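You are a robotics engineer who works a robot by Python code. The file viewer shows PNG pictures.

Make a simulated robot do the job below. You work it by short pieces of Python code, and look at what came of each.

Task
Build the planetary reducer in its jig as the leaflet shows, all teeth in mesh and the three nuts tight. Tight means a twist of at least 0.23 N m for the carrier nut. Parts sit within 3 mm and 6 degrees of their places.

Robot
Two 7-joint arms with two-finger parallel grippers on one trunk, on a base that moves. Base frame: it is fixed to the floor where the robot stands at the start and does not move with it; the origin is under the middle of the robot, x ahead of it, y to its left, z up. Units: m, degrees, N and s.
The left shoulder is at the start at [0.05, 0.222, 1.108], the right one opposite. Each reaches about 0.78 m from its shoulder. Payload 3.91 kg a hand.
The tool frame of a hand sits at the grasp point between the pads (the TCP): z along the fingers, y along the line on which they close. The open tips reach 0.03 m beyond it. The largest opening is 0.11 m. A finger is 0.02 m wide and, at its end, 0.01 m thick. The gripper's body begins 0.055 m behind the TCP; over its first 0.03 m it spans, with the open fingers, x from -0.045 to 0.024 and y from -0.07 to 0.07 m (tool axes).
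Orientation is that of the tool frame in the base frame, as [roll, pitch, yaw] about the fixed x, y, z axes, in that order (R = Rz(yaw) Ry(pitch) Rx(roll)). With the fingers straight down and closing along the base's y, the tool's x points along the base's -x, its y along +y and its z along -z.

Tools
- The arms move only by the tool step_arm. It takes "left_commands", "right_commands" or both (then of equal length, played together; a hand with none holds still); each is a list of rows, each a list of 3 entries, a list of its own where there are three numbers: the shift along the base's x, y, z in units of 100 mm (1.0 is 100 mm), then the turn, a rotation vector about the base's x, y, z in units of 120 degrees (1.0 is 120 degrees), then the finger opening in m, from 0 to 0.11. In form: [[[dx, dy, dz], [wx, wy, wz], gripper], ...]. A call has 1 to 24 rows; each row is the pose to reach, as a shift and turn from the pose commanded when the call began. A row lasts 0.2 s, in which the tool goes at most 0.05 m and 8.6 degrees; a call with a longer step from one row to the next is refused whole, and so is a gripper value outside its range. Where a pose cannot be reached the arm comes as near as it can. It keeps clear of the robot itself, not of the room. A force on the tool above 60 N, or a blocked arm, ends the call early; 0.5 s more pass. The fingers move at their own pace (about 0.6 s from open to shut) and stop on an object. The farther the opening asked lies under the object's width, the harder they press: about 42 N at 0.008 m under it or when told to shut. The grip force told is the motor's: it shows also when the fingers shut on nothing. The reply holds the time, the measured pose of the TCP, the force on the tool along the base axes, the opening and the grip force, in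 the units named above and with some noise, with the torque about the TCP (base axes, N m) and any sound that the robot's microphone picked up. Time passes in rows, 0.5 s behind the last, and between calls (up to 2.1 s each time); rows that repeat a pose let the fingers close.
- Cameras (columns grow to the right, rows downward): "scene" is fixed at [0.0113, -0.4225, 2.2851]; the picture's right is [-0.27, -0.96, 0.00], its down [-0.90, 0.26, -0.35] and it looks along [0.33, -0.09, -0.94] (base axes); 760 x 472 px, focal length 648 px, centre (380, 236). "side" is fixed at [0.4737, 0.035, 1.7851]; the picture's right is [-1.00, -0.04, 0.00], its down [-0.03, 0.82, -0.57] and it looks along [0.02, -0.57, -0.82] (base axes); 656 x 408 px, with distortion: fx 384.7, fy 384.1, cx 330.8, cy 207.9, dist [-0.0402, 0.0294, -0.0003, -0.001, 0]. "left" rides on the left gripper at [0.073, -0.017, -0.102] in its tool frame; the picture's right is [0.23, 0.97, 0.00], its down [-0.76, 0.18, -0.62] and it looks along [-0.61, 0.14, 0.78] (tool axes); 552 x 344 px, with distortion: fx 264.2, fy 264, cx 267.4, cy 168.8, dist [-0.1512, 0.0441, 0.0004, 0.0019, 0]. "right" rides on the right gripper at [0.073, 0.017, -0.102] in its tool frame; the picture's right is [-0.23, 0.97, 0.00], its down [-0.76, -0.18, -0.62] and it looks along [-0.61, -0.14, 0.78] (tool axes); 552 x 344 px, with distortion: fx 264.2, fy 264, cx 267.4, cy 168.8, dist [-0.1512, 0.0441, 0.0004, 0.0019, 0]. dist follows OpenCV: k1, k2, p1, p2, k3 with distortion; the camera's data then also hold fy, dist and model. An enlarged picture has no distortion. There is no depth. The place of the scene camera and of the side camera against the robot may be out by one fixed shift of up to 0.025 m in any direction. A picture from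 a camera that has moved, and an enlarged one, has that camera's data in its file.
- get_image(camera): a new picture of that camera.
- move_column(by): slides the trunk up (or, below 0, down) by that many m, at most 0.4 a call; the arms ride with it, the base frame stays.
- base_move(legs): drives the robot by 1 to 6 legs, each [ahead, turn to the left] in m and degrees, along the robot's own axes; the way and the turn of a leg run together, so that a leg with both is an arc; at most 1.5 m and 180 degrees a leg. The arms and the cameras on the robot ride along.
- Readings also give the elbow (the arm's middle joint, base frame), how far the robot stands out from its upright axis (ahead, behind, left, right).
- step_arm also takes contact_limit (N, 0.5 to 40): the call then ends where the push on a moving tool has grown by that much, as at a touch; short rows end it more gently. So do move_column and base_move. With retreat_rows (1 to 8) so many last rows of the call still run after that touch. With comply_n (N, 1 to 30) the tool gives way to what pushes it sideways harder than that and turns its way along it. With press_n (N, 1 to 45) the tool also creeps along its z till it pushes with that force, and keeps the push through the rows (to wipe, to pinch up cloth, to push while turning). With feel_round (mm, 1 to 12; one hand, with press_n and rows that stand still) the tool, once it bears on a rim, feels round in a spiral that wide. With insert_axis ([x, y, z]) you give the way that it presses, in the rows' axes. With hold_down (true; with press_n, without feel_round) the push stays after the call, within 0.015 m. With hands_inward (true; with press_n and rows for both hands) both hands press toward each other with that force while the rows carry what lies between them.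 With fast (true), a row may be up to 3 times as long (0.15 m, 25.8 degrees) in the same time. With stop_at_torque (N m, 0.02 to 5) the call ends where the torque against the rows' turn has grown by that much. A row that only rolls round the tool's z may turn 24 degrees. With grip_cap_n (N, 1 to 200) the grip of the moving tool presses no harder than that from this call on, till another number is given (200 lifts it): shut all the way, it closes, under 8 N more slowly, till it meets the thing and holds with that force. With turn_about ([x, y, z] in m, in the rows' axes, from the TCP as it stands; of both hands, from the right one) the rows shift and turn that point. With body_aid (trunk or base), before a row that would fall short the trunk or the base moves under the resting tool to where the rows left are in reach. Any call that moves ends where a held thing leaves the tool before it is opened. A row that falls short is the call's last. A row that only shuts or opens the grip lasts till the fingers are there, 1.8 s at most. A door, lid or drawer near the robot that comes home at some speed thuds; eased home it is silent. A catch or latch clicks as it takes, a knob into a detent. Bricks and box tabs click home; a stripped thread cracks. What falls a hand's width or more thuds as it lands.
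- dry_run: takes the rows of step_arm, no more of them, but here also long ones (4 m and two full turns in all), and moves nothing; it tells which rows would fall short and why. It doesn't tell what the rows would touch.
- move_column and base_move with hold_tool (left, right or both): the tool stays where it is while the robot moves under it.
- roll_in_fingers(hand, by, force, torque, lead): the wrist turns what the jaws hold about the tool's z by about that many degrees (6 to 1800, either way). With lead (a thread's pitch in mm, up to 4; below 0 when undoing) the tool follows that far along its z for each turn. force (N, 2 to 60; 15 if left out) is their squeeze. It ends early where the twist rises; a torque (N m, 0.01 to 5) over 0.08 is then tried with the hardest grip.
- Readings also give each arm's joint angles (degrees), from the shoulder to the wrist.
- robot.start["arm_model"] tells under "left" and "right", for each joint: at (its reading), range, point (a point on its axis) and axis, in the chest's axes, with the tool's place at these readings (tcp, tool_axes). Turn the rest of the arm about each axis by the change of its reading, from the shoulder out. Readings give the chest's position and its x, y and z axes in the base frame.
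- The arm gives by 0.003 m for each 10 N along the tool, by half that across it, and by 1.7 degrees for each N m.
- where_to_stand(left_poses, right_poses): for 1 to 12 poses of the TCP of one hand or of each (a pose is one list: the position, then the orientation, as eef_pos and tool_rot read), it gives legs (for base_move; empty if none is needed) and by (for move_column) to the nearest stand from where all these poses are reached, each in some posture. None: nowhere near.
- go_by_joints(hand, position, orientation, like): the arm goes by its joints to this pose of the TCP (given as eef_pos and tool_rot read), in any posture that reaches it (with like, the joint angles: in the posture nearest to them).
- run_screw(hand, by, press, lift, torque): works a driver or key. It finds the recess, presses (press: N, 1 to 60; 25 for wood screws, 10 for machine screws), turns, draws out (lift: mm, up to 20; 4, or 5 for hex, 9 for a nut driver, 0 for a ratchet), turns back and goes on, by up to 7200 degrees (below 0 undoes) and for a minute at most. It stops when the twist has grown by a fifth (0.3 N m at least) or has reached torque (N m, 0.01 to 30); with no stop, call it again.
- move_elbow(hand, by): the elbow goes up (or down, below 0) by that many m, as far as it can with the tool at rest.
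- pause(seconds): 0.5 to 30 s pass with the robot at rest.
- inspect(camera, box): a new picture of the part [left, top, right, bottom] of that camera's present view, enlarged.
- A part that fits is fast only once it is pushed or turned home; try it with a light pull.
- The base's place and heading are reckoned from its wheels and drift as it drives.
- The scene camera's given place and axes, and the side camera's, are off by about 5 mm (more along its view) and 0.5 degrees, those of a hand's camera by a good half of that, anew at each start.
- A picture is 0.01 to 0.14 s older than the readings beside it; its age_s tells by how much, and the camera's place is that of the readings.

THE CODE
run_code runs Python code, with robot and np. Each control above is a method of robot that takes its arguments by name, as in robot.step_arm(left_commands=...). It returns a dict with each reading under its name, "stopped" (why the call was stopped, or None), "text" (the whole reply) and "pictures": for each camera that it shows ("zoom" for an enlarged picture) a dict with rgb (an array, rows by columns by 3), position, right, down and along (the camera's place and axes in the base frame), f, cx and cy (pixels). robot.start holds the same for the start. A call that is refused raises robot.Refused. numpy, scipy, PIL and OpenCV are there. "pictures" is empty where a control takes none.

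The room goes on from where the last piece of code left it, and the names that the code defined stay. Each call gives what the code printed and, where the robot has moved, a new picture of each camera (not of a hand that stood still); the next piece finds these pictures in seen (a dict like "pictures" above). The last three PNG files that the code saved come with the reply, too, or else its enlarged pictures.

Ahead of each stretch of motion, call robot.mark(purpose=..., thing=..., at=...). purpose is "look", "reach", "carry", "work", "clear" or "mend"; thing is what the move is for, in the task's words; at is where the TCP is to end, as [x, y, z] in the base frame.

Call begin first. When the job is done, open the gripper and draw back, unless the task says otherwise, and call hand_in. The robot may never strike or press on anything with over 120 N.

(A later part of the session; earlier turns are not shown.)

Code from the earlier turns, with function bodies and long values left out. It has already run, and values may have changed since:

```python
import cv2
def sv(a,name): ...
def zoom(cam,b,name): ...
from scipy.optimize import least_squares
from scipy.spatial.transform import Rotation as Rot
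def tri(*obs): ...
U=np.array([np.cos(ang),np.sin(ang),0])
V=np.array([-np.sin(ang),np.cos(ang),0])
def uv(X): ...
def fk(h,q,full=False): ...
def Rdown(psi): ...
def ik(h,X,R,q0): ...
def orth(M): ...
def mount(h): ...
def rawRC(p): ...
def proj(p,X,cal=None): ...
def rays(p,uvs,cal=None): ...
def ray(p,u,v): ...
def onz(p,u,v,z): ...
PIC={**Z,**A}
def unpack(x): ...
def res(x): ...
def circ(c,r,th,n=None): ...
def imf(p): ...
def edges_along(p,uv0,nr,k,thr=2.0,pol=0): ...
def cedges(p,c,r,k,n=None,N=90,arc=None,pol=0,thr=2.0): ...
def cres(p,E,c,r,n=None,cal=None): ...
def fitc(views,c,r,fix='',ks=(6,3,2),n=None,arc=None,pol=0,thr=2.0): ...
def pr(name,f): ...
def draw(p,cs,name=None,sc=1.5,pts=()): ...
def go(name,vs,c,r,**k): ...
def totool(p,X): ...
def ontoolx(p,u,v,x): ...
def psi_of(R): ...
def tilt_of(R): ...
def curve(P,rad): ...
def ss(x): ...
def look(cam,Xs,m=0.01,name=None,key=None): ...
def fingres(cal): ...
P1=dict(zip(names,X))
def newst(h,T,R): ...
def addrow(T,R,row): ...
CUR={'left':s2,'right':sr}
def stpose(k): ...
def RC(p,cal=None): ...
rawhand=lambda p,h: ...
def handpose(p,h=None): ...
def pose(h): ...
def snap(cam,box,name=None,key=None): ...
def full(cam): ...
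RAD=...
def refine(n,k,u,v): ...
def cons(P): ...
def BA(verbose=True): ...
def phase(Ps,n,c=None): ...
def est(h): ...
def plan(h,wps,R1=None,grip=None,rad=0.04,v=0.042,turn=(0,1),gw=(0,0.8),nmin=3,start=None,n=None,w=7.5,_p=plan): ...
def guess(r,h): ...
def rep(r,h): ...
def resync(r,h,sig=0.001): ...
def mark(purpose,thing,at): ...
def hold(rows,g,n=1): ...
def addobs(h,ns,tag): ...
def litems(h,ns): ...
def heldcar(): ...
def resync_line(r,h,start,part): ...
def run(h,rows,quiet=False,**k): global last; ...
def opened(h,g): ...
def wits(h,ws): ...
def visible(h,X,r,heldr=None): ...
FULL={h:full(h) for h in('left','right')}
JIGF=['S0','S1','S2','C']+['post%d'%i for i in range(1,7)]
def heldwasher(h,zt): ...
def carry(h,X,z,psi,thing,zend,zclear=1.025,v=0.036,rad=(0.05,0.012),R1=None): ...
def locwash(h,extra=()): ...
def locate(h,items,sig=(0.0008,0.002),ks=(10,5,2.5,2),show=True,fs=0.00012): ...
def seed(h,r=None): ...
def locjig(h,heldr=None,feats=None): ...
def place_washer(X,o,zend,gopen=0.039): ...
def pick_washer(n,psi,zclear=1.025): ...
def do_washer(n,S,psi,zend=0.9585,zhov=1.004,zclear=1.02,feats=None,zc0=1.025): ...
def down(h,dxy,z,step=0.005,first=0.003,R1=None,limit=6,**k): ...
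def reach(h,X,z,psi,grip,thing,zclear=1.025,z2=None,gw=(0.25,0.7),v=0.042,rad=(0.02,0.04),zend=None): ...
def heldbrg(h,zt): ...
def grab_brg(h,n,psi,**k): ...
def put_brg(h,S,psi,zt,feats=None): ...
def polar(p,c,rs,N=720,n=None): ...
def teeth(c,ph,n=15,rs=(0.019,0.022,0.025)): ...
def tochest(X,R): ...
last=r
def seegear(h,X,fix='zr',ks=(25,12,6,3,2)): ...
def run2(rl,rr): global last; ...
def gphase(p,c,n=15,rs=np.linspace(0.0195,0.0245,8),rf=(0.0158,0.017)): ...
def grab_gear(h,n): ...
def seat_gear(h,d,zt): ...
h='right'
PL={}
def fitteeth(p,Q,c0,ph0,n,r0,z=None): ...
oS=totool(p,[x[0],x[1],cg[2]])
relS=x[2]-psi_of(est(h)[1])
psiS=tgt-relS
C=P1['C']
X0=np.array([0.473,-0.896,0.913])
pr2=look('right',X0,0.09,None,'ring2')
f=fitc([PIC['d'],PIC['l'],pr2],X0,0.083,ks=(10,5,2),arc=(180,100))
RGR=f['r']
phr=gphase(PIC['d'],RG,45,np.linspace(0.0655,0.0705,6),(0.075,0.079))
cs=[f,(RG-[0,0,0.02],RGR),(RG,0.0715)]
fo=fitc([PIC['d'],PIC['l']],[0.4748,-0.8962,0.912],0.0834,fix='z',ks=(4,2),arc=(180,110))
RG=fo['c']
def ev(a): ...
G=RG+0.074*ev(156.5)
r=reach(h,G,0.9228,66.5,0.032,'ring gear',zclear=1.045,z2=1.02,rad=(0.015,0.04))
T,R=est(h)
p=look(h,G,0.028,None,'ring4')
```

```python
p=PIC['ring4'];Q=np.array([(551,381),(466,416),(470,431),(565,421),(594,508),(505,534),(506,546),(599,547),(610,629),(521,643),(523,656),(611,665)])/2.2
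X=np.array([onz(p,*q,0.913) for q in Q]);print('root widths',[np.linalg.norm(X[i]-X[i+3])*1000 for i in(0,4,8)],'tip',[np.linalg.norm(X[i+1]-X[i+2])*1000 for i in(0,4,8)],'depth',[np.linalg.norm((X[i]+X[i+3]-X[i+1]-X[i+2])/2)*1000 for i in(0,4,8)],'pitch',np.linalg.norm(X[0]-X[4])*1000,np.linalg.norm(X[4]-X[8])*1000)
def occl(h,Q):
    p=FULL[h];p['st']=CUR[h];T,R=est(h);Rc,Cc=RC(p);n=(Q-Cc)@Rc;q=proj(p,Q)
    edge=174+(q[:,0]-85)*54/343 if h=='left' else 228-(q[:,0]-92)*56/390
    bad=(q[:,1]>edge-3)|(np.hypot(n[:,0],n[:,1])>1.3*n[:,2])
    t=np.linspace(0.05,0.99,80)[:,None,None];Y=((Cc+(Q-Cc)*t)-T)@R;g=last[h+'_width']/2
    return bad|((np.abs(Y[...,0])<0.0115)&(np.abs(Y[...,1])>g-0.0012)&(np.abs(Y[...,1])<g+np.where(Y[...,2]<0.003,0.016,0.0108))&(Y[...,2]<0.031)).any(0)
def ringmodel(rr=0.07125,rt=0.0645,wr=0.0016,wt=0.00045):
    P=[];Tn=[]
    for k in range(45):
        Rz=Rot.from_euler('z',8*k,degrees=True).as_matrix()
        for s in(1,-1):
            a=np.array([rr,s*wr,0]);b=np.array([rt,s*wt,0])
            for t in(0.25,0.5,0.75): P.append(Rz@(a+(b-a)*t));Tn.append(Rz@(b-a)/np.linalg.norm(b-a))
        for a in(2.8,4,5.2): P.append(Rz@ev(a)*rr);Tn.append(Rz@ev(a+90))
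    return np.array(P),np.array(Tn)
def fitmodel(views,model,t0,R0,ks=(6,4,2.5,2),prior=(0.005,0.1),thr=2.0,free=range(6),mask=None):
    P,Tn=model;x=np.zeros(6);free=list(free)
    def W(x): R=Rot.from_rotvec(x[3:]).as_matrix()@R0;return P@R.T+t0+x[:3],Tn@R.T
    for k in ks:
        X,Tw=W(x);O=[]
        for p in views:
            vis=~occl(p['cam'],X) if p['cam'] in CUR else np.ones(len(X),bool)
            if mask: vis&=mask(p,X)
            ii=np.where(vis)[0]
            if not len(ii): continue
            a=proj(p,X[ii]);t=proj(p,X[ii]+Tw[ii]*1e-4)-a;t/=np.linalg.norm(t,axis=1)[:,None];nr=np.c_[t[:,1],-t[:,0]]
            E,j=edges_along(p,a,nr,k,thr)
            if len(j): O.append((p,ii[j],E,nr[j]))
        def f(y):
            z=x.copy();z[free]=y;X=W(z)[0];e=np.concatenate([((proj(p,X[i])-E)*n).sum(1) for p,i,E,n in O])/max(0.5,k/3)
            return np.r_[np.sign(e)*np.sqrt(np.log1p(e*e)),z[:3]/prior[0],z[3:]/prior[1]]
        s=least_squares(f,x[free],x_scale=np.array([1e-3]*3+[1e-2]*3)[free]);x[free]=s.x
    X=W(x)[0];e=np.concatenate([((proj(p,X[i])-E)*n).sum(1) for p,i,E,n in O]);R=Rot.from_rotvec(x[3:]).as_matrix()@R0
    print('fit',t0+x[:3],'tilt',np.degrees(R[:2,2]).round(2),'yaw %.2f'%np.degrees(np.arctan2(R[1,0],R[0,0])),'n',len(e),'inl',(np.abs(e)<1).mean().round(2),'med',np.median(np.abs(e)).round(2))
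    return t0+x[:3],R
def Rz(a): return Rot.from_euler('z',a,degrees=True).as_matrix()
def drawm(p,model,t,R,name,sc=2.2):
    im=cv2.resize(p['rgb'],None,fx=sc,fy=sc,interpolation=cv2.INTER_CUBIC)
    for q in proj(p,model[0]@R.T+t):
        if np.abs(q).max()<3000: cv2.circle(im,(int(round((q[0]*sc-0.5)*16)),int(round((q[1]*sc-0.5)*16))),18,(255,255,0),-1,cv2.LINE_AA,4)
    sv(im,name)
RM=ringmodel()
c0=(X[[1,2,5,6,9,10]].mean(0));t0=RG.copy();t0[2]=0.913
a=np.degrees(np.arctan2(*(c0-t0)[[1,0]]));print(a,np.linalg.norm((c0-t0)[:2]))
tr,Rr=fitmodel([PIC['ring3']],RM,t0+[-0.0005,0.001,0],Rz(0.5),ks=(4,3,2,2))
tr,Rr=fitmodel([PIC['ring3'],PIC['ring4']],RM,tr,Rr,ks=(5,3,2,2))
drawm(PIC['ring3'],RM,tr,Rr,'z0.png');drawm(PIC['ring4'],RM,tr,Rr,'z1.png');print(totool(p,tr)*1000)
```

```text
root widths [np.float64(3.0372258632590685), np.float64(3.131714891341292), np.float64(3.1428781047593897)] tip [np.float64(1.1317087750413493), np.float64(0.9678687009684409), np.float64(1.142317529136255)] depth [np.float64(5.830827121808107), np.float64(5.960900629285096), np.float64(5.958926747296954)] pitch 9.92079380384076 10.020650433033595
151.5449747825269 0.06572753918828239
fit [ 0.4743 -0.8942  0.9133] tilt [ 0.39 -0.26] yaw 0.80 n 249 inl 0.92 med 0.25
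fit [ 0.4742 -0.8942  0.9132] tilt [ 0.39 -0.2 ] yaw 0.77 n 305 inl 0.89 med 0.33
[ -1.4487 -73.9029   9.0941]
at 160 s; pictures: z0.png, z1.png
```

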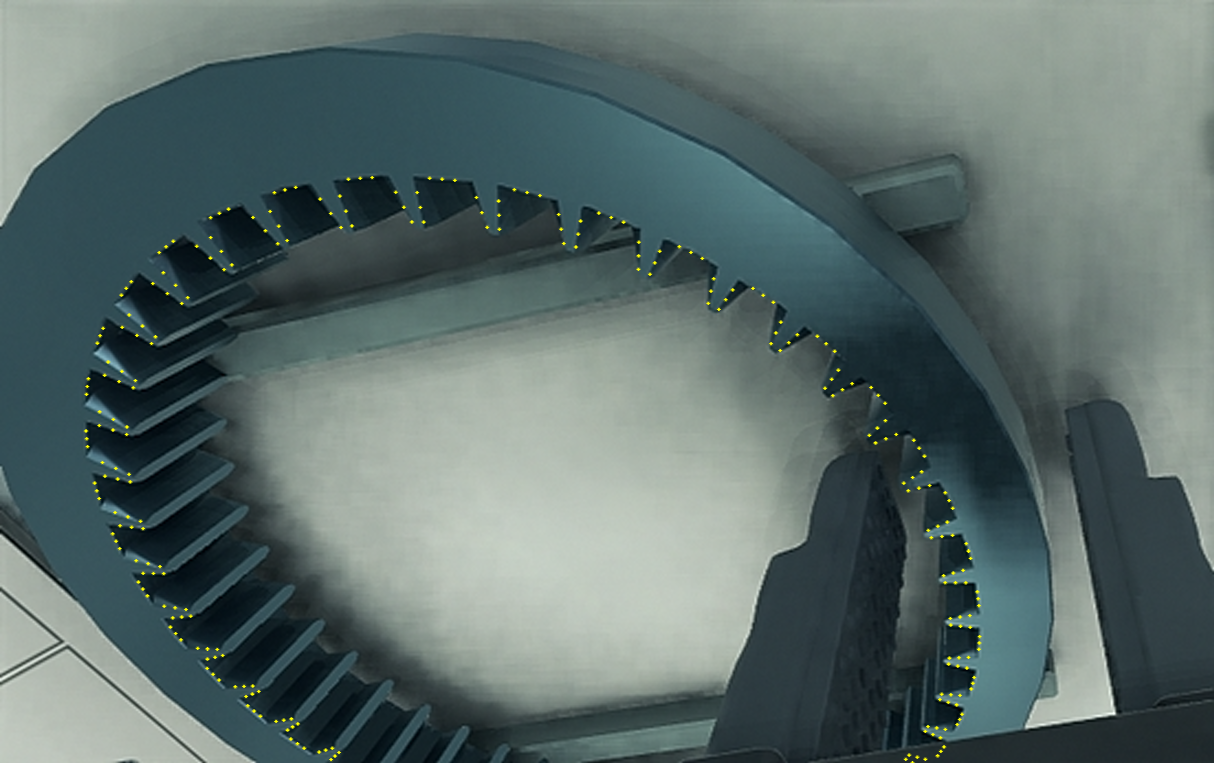

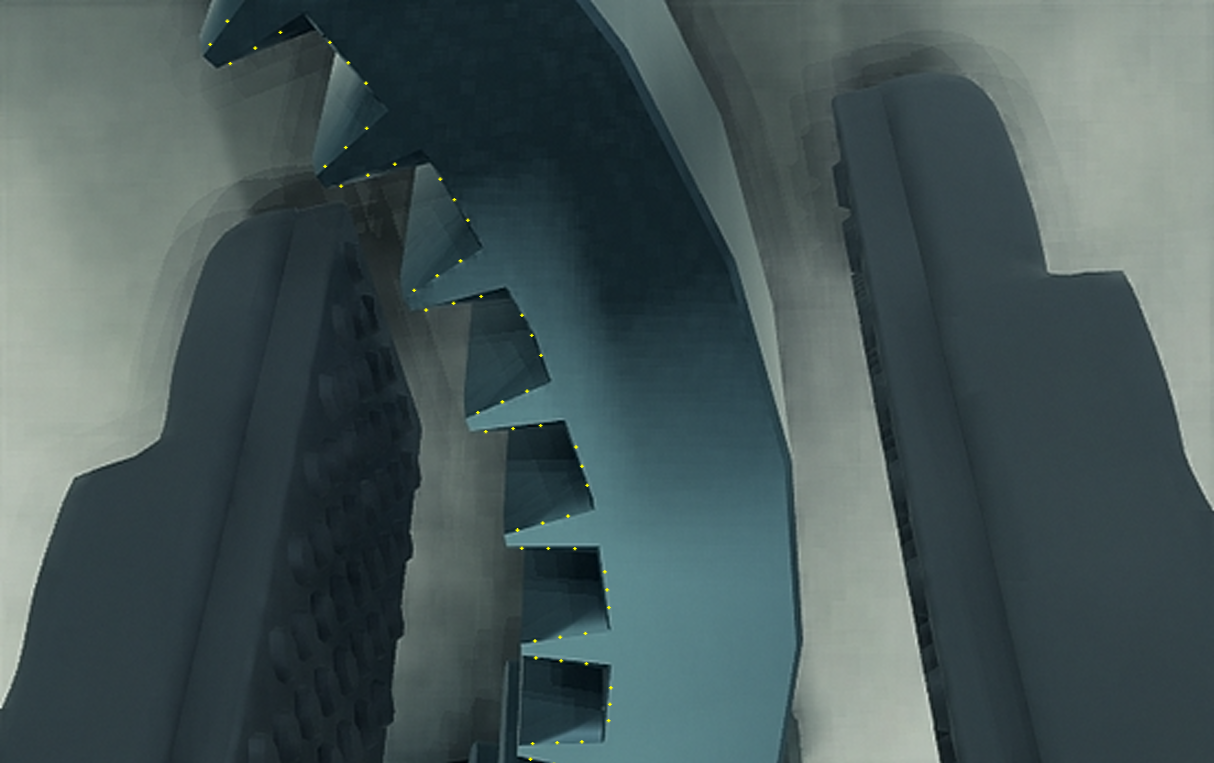

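```python
T,R=pose(h);dl=0.00145*ev(66.5)+0.0005*ev(156.5)+[0,0,0.0013]
r=run(h,hold(plan(h,[T+dl*0.85],Rdown(66.8),n=1,grip=0.027),0.0,2))
seed(h);p=snap(h,[0,0,340,212],None,'ring5');t1,R1=fitmodel([p],RM,tr,Rr,ks=(4,3,2,2));print(totool(p,t1)*1000)
Te,Re=est(h);ringT0=(t1-Te)@Re;ringR0=Re.T@R1
mark('carry','ring gear',[*(C+0.0744*ev(184.3))[:2],0.959])
T,R=pose(h);r=run(h,plan(h,[T+[0,0,0.025]],n=5))
seed(h);Te,Re=est(h);p=snap(h,[0,0,340,212],None,'ring6');drawm(p,RM,Te+Re@ringT0,Re@ringR0,'z0.png')
look('side',RG+[0,0,0.02],0.1,'z1.png');
```

```text
right t 160.5 stop: None CMD [ 0.4069 -0.8646  0.9234] psi 66.80 read-CMD [-0.8 -0.4 -0.9] [ 0.2  0.  -0.1] F [-2.3, 0.4, 0.0] M [-0.02, 0.0, -0.07] w 0.0188 g 42.0 q [ 86.  63. -84. 107.  89. -93. -45.]
fit [ 0.4751 -0.8938  0.913 ] tilt [ 0.38 -0.32] yaw 0.61 n 241 inl 0.91 med 0.27
[ -0.8485 -74.8417   9.5074]
right t 162.6 stop: None CMD [ 0.4069 -0.8646  0.9484] psi 66.80 read-CMD [ 0.9 -0.2  0. ] [0.2 0.1 0.2] F [0.1, 0.6, -10.9] M [0.32, 0.75, 0.01] w 0.0189 g 42.4 q [ 90.  62. -84. 106.  92. -96. -45.]
at 163 s; pictures: scene, right, side, z0.png, z1.png
```

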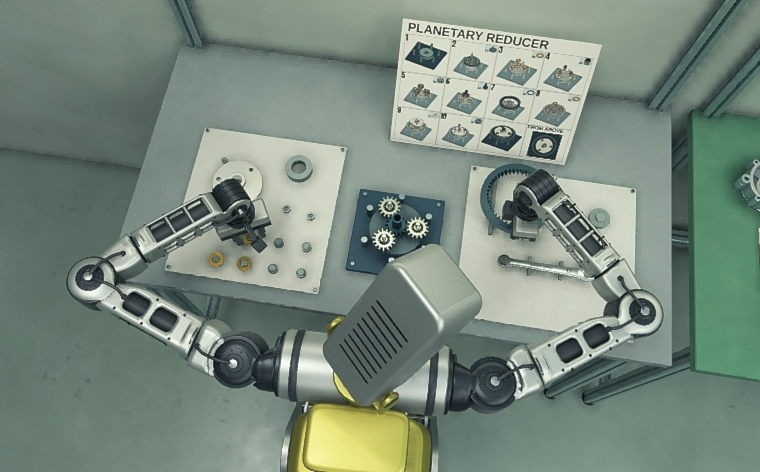

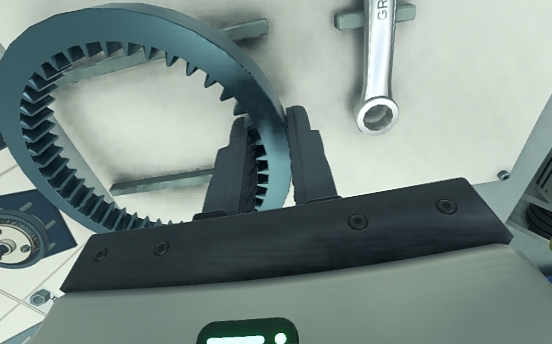

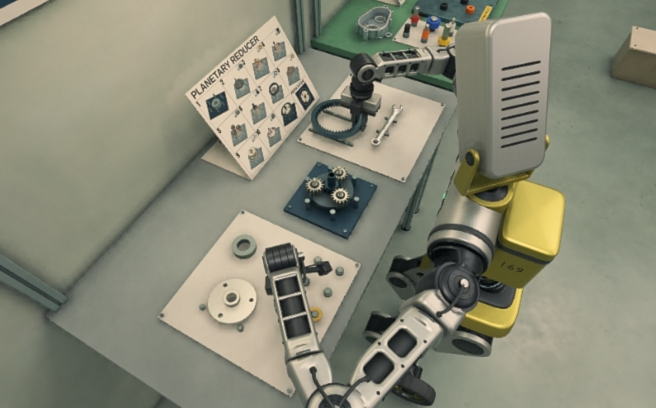

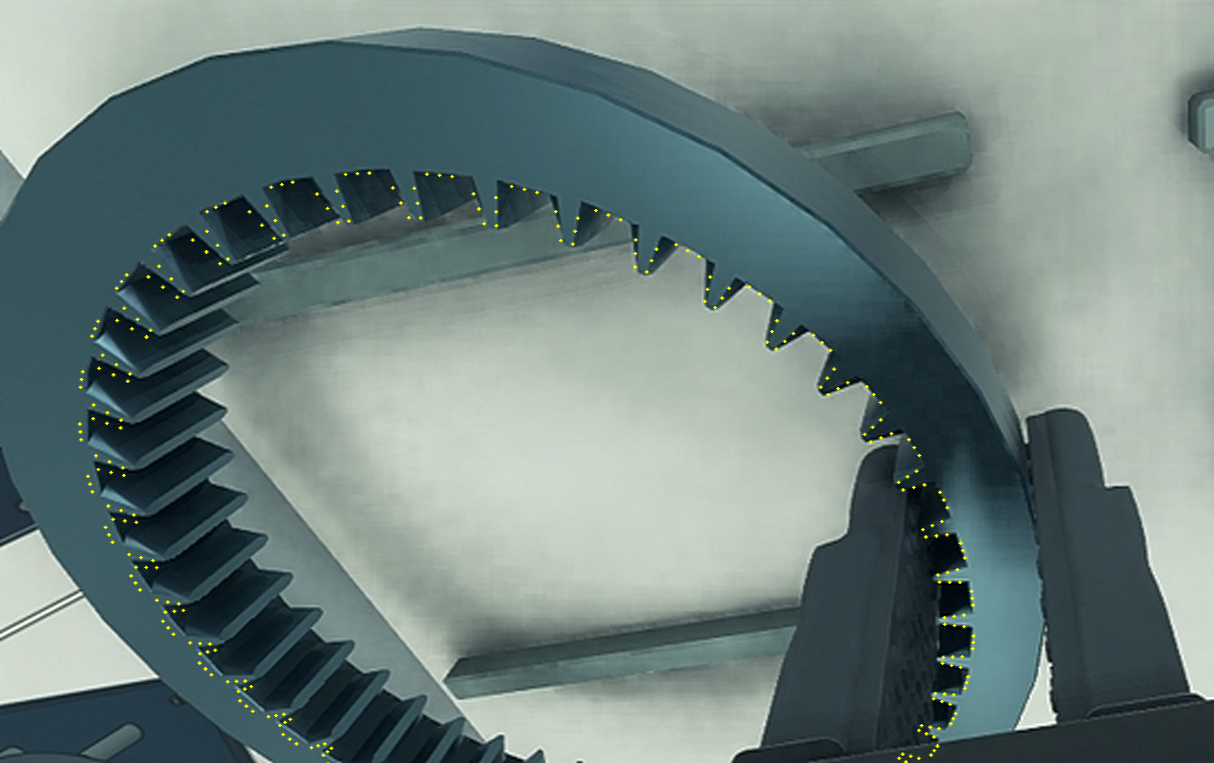

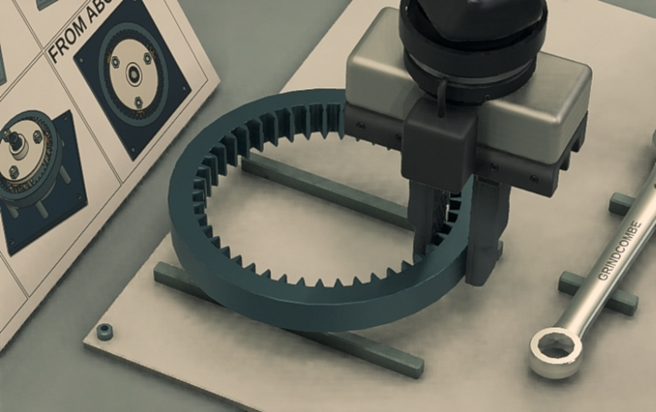

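```python
t2,R2=fitmodel([p],RM,Te+Re@ringT0,Rot.from_rotvec(np.radians(0.8)*ev(66.8)).as_matrix()@Re@ringR0,ks=(5,4,3,2,2))
drawm(p,RM,t2,R2,'z0.png')
ps=look('side',RG+[0,0,0.025],0.09,None,'ring6s')
t3,R3=fitmodel([ps],RM,t2,R2,ks=(2,2,1.5),free=[0,1,3,4,5])
drawm(ps,RM,t3,R3,'z1.png',2)
print('tool tilt',tilt_of(Re),'ring in tool',totool(p,t2)*1000,'sag',np.degrees(Rot.from_matrix(R2@(Re@ringR0).T).as_rotvec()))
for v in 'dl': fitmodel([PIC[v]],RM,t1,Rz(0.6),ks=(2,2,1.5),free=[0,1,3,4,5])
fitmodel([PIC['d'],PIC['l']],RM,t1,Rz(0.6),ks=(2,2,1.5));
```

```text
fit [ 0.477  -0.8935  0.9378] tilt [ 1.07 -0.67] yaw 0.75 n 237 inl 0.89 med 0.25
fit [ 0.4765 -0.8949  0.9378] tilt [ 0.86 -0.55] yaw 0.45 n 339 inl 0.88 med 0.37
tool tilt [-0.0761  0.1688] ring in tool [ -0.7168 -74.9685  10.466 ] sag [ 0.2894  0.6269 -0.0803]
fit [ 0.4747 -0.8953  0.913 ] tilt [ 0.41 -0.35] yaw 0.50 n 399 inl 0.91 med 0.31
fit [ 0.4745 -0.8954  0.913 ] tilt [ 0.06 -0.27] yaw 0.48 n 397 inl 0.89 med 0.36
fit [ 0.4746 -0.8953  0.9131] tilt [ 0.19 -0.3 ] yaw 0.52 n 801 inl 0.88 med 0.36
at 163 s; pictures: z0.png, z1.png
```

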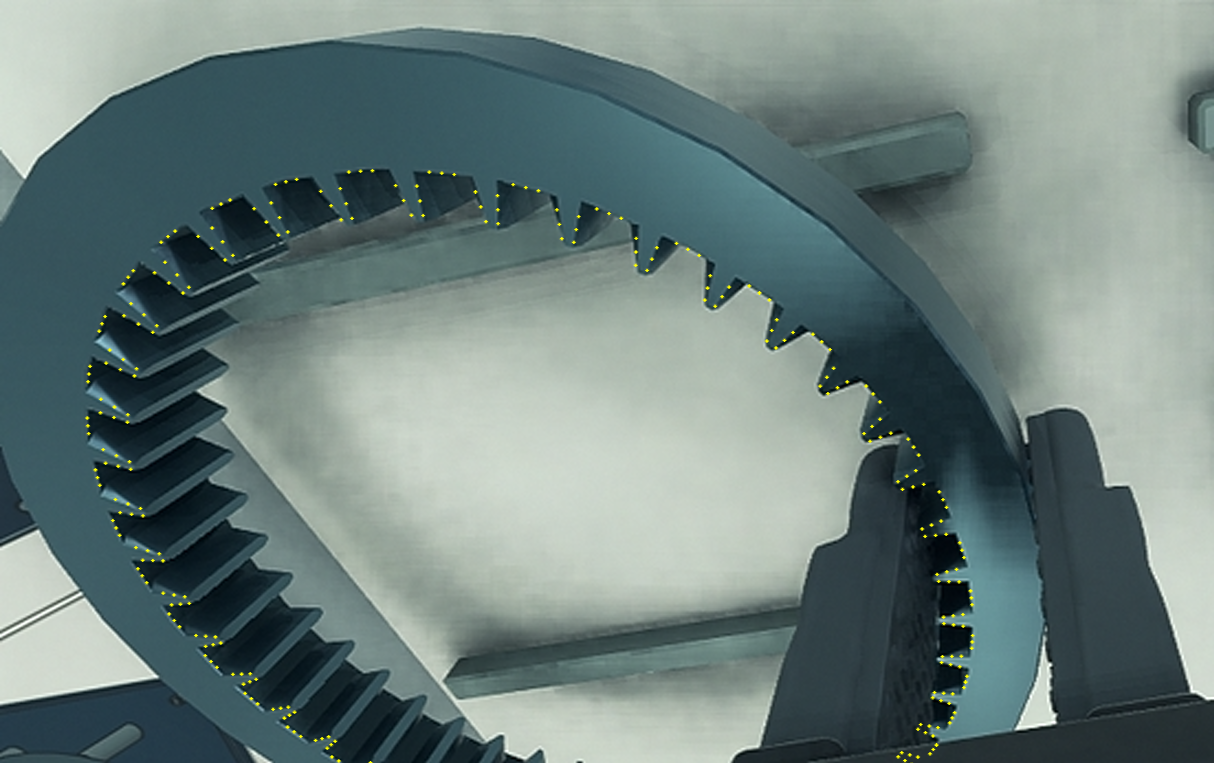

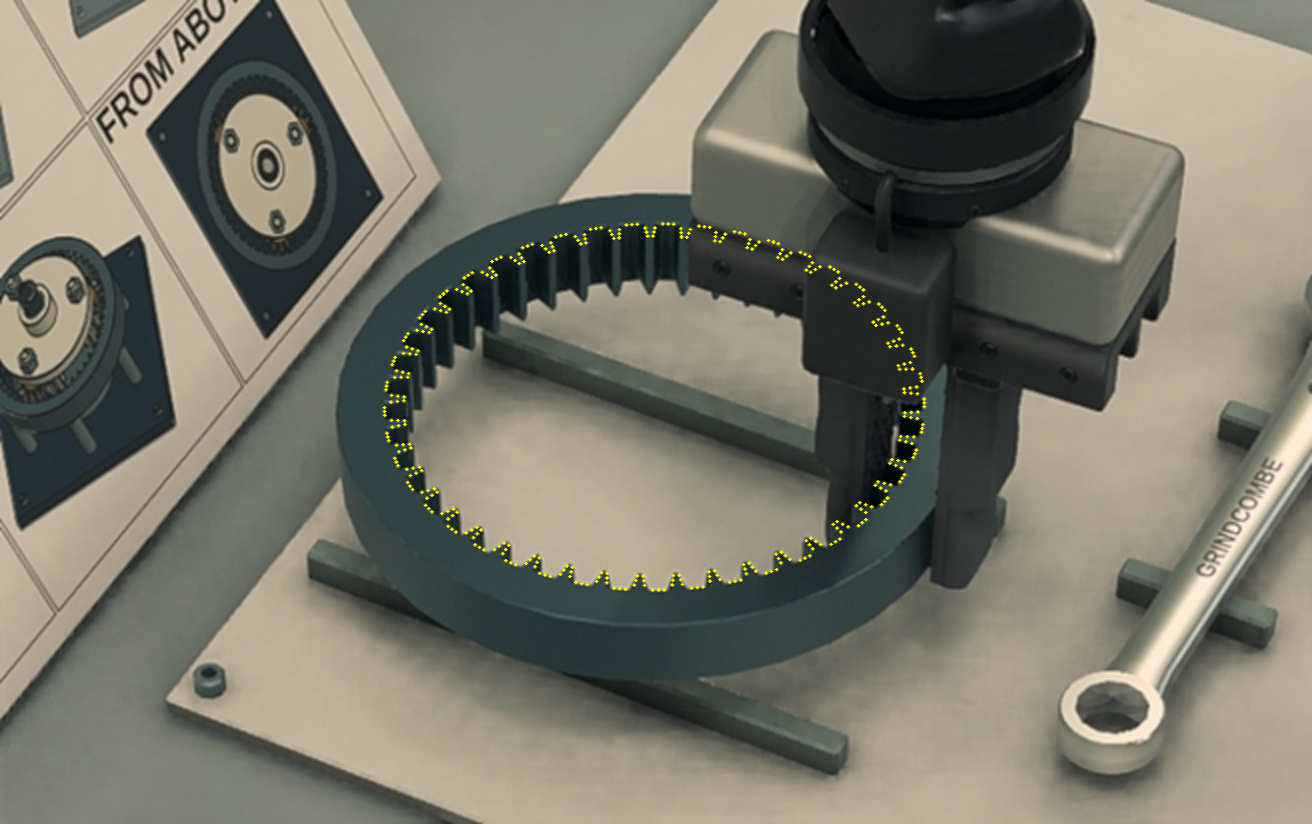

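```python
ringT=(t2-Te)@Re;ringR=Re.T@R2
Rt=Rot.from_rotvec(np.radians(-0.75)*ev(94.5)).as_matrix()@Rdown(94.5)
print('ring tilt then',np.degrees((Rt@ringR)[:2,2]))
Tt=np.r_[C[:2],0.9484+0.0035+0.020]-Rt@ringT;print(Tt)
T,R=pose(h);c=Tt-[0.0006,0.0003,0.0005]
rw=plan(h,[[T[0],T[1],1.045],[c[0],c[1],1.048],c],Rt,rad=[0.05,0.014],v=0.03,turn=(0.15,0.8))
print(len(rw),robot.dry_run(right_commands=rw[:24])['text'])
r=run(h,rw)
seed(h);Te,Re=est(h)
p=snap(h,[0,0,340,212],None,'ring7');draw(p,[(P1[k],RAD[k]) for k in('S0','S1','S2')]+[(PL[k],0.01335) for k in PL]+[(np.r_[C[:2],0.9883],0.011)],'z0.png',2.2)
ps=look('side',np.r_[C[:2],0.96],0.095,'z1.png','ring7s');pc=look('scene',np.r_[C[:2],0.96],0.095,'z2.png','ring7c')
```

```text
ring tilt then [ 0.3667 -0.0474]
[ 0.4104 -0.6184  0.9814]
20 every row is in reach
right t 167.2 stop: None CMD [ 0.4098 -0.6187  0.9809] psi 94.50 read-CMD [ 0.8  0.1 -0.1] [-0.3 -0.2 -0.1] F [0.6, -0.1, -11.9] M [-0.05, 0.8, 0.03] w 0.0187 g 42.2 q [100.  30. -86. 120. 101. -93. -26.]
at 167 s; pictures: scene, right, side, z0.png, z1.png, z2.png
```

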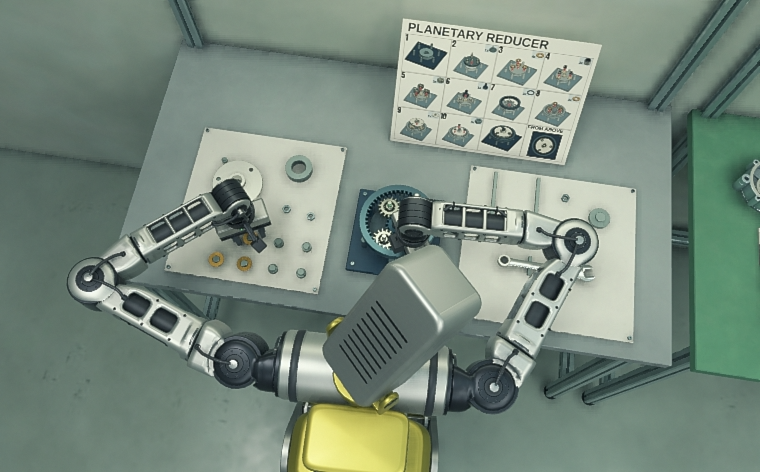

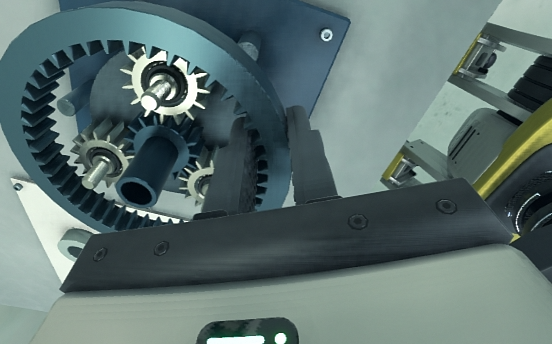

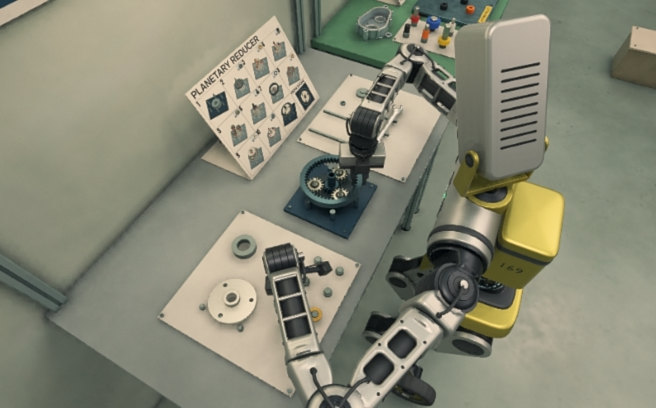

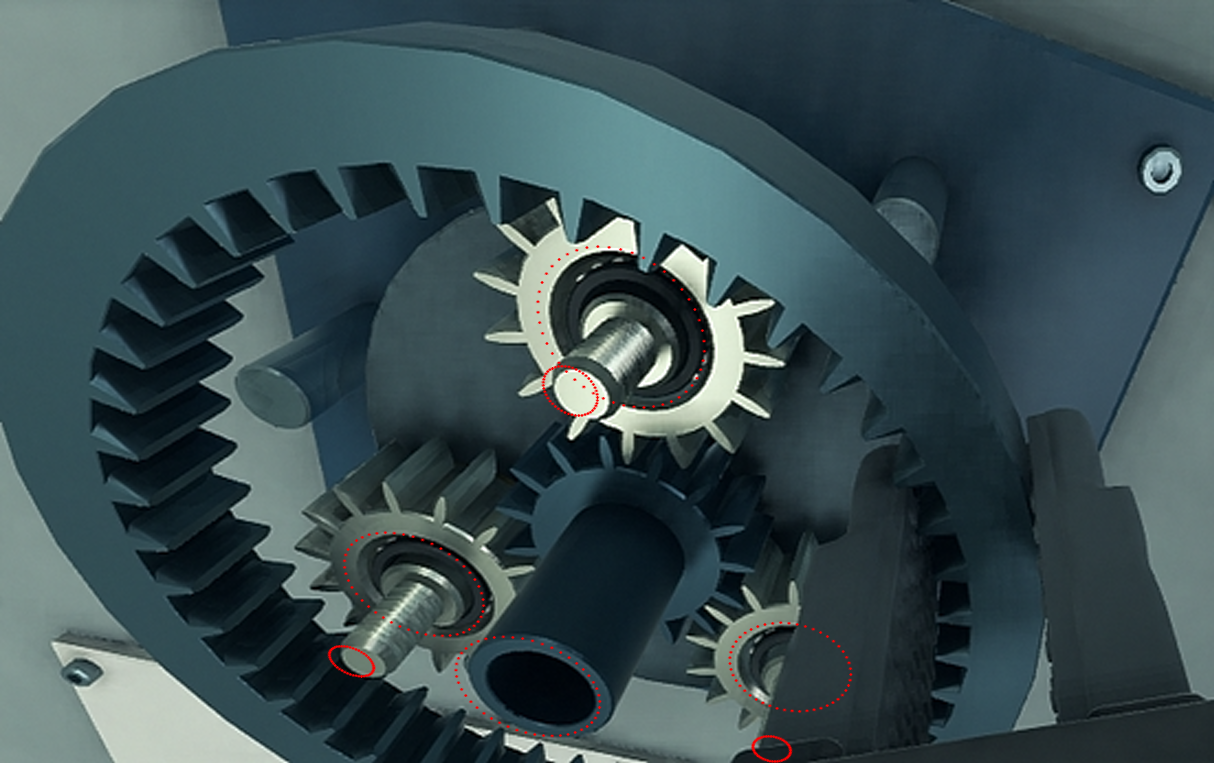

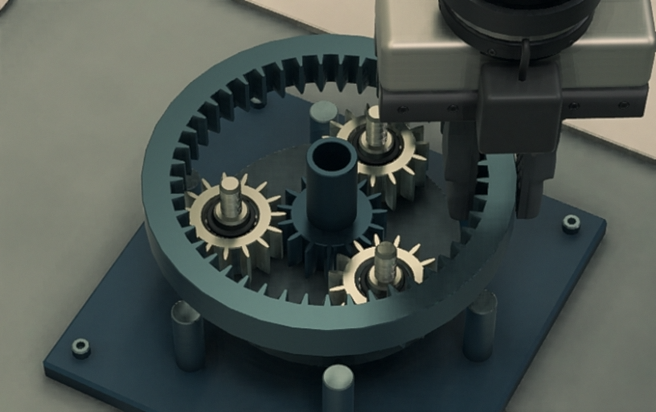

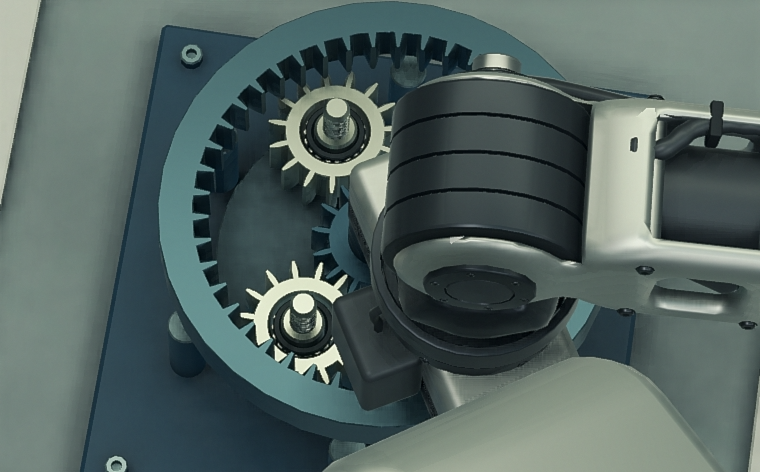

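```python
SUNT=np.r_[C[:2],0.9883]
its=[(look(h,P1[n],0.02),P1[n],RAD[n],0) for n in('S0','S2')]+[(look(h,PL['S2'],0.02),PL['S2'],0.01335,1),(look(h,P1['post1'],0.02),P1['post1'],0.00655,-1)]
locate(h,its,sig=(0.0015,0.002),ks=(20,10,5,2.5,2))
Te,Re=est(h);p=PIC['ring7']
tA,RA=fitmodel([p],RM,Te+Re@ringT,Rot.from_rotvec(np.radians(0.6)*ev(94.5)).as_matrix()@Re@ringR,ks=(5,4,3,2,2));print(totool(p,tA)*1000)
tB,RB=fitmodel([ps,pc],RM,tA,RA,ks=(3,2,2,1.5))
print('off hand',(tA-C)*1000,'off fixed',(tB-C)*1000)
for k in PL: print(k,gphase(ps,PL[k]),gphase(pc,PL[k]),gphase(p,PL[k]))
drawm(p,RM,tA,RA,'z0.png');drawm(ps,RM,tB,RB,'z1.png',2);drawm(pc,RM,tB,RB,'z2.png',1.8)
```

```text
loc right [ 1.71 -0.93  0.45] [-0.27 -0.4  -0.12] med px [0.07, 0.09, 0.17, 0.26] feat off [0.09 0.11 0.04 0.16]
fit [ 0.4866 -0.6137  0.9714] tilt [0.55 0.37] yaw 27.79 n 237 inl 0.87 med 0.21
[ -0.1913 -75.0533  11.3703]
fit [ 0.4861 -0.6144  0.9715] tilt [0.4 0.7] yaw 27.46 n 659 inl 0.88 med 0.29
off hand [ 1.332  -1.9466 28.1402] off fixed [ 0.8645 -2.6783 28.2216]
S0 16.0 16.3 14.9
S1 16.1 16.7 17.6
S2 16.3 7.2 23.3
at 167 s; pictures: z0.png, z1.png, z2.png
```

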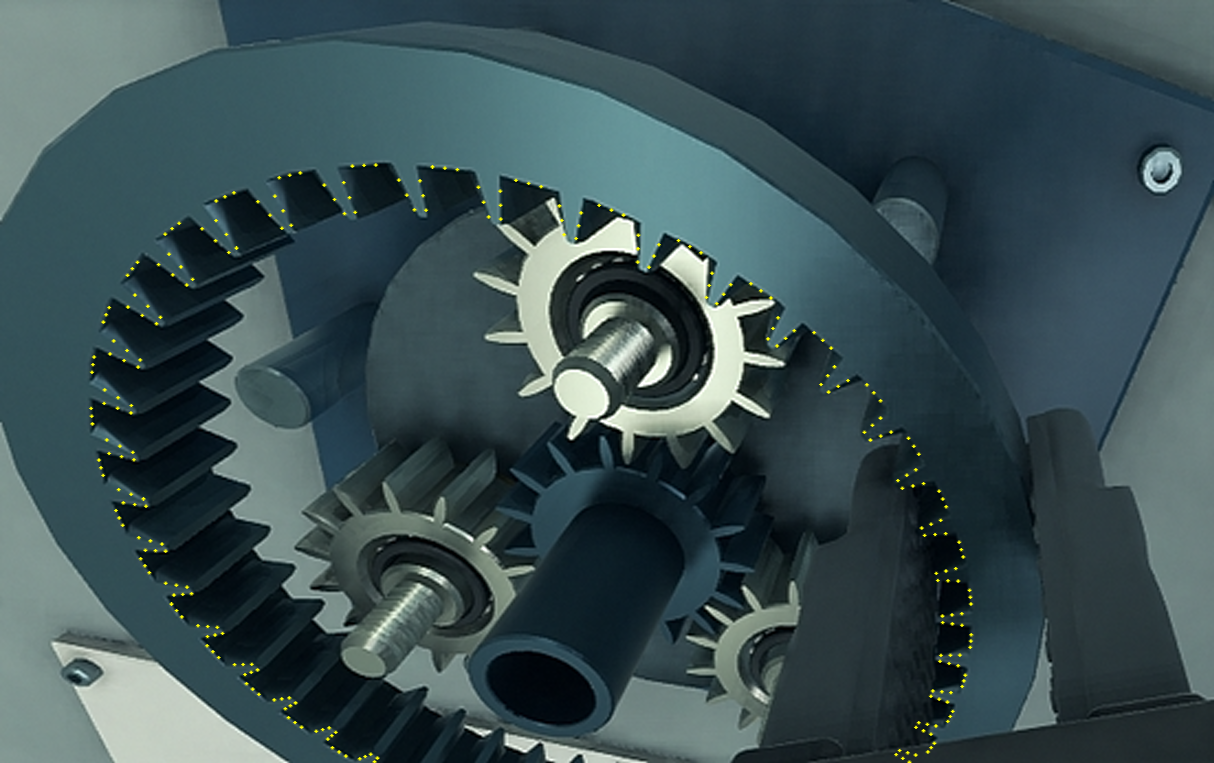

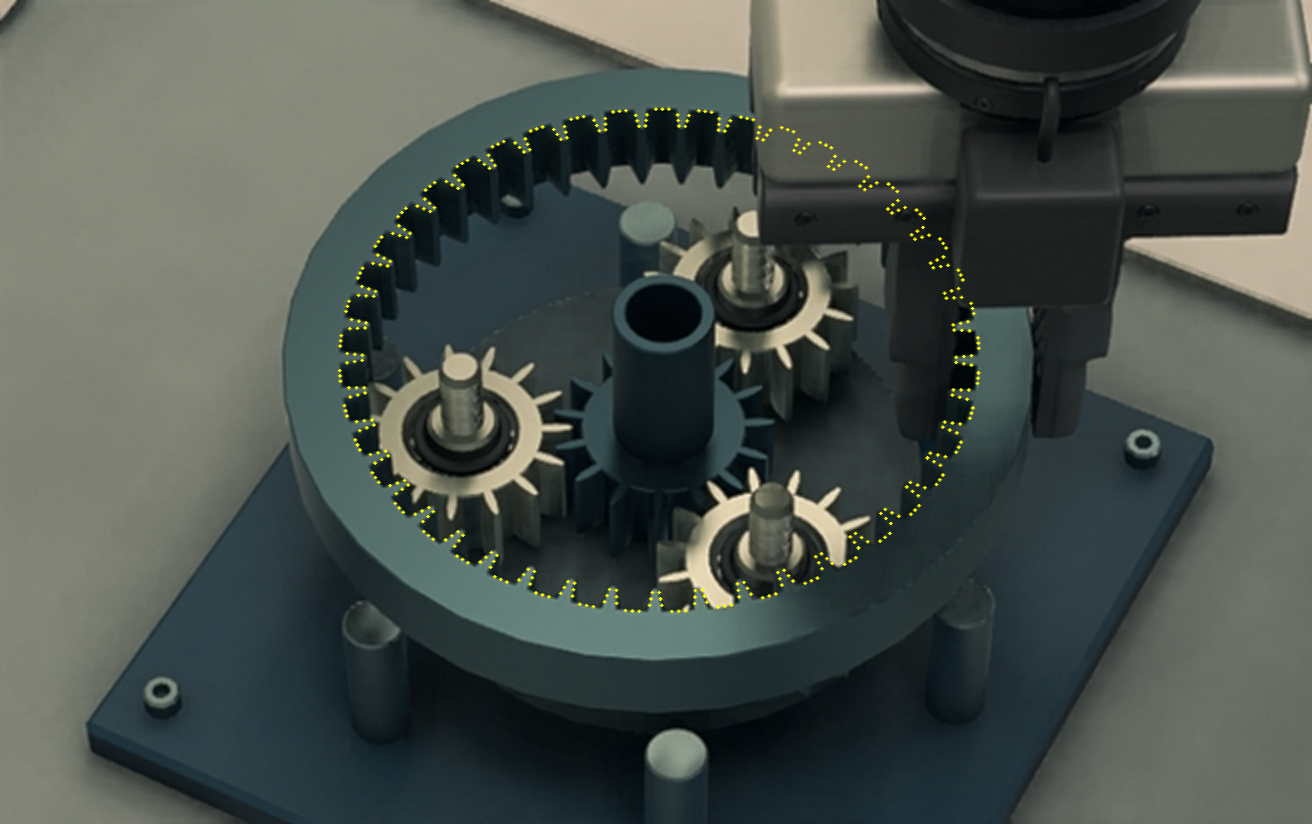

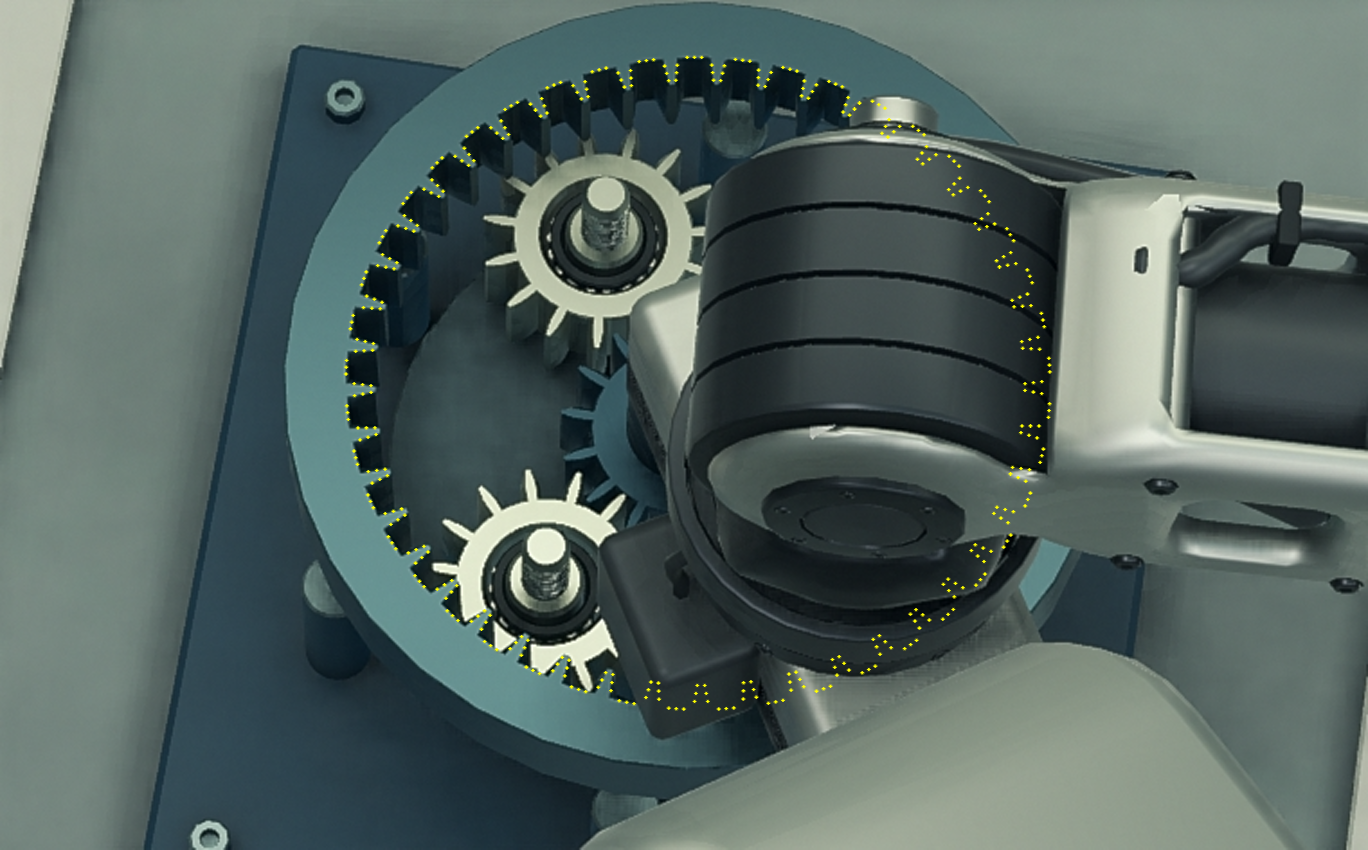

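```python
dR=Rot.from_rotvec(np.radians([0.55,-0.4,0.75])).as_matrix();tM=0.75*tB+0.25*tA
Ct=np.r_[C[:2]+[0.0002,-0.0001],tM[2]]
dT=Ct-dR@(tM-Te)-Te;print(dT*1000)
T,R=pose(h)
r=down(h,dT[:2]*0.9,T[2]+dT[2]-(tM[2]-0.9483)-0.002,first=0.0005,limit=9,step=0.004,R1=dR@R)
seed(h);Te,Re=est(h)
ps=look('side',np.r_[C[:2],0.95],0.095,None,'ring8s');pc=look('scene',np.r_[C[:2],0.95],0.095,None,'ring8c')
t0=np.r_[C[:2],Te[2]-0.0112];tB,RB=fitmodel([ps,pc],RM,t0,Rz(28.3),ks=(3,2,2,1.5));print((tB-C)*1000)
drawm(ps,RM,tB,RB,'z1.png',2);drawm(pc,RM,tB,RB,'z2.png',1.8)
```

```text
[-0.7711  1.3262 -0.5777]
right t 169.0 stop: None CMD [ 0.4091 -0.6175  0.9551] psi 95.25 read-CMD [-0.4 -0.   2.7] [-0.1 -0.3 -0. ] F [-0.9, 1.4, -5.5] M [-0.13, 0.82, -0.01] w 0.0187 g 41.9 q [ 97.  30. -88. 121.  97. -90. -26.]
fit [ 0.4847 -0.612   0.9485] tilt [-0.08 -0.21] yaw 28.28 n 653 inl 0.9 med 0.33
[-0.5521 -0.1899  5.2499]
at 169 s; pictures: scene, right, side, z1.png, z2.png
```

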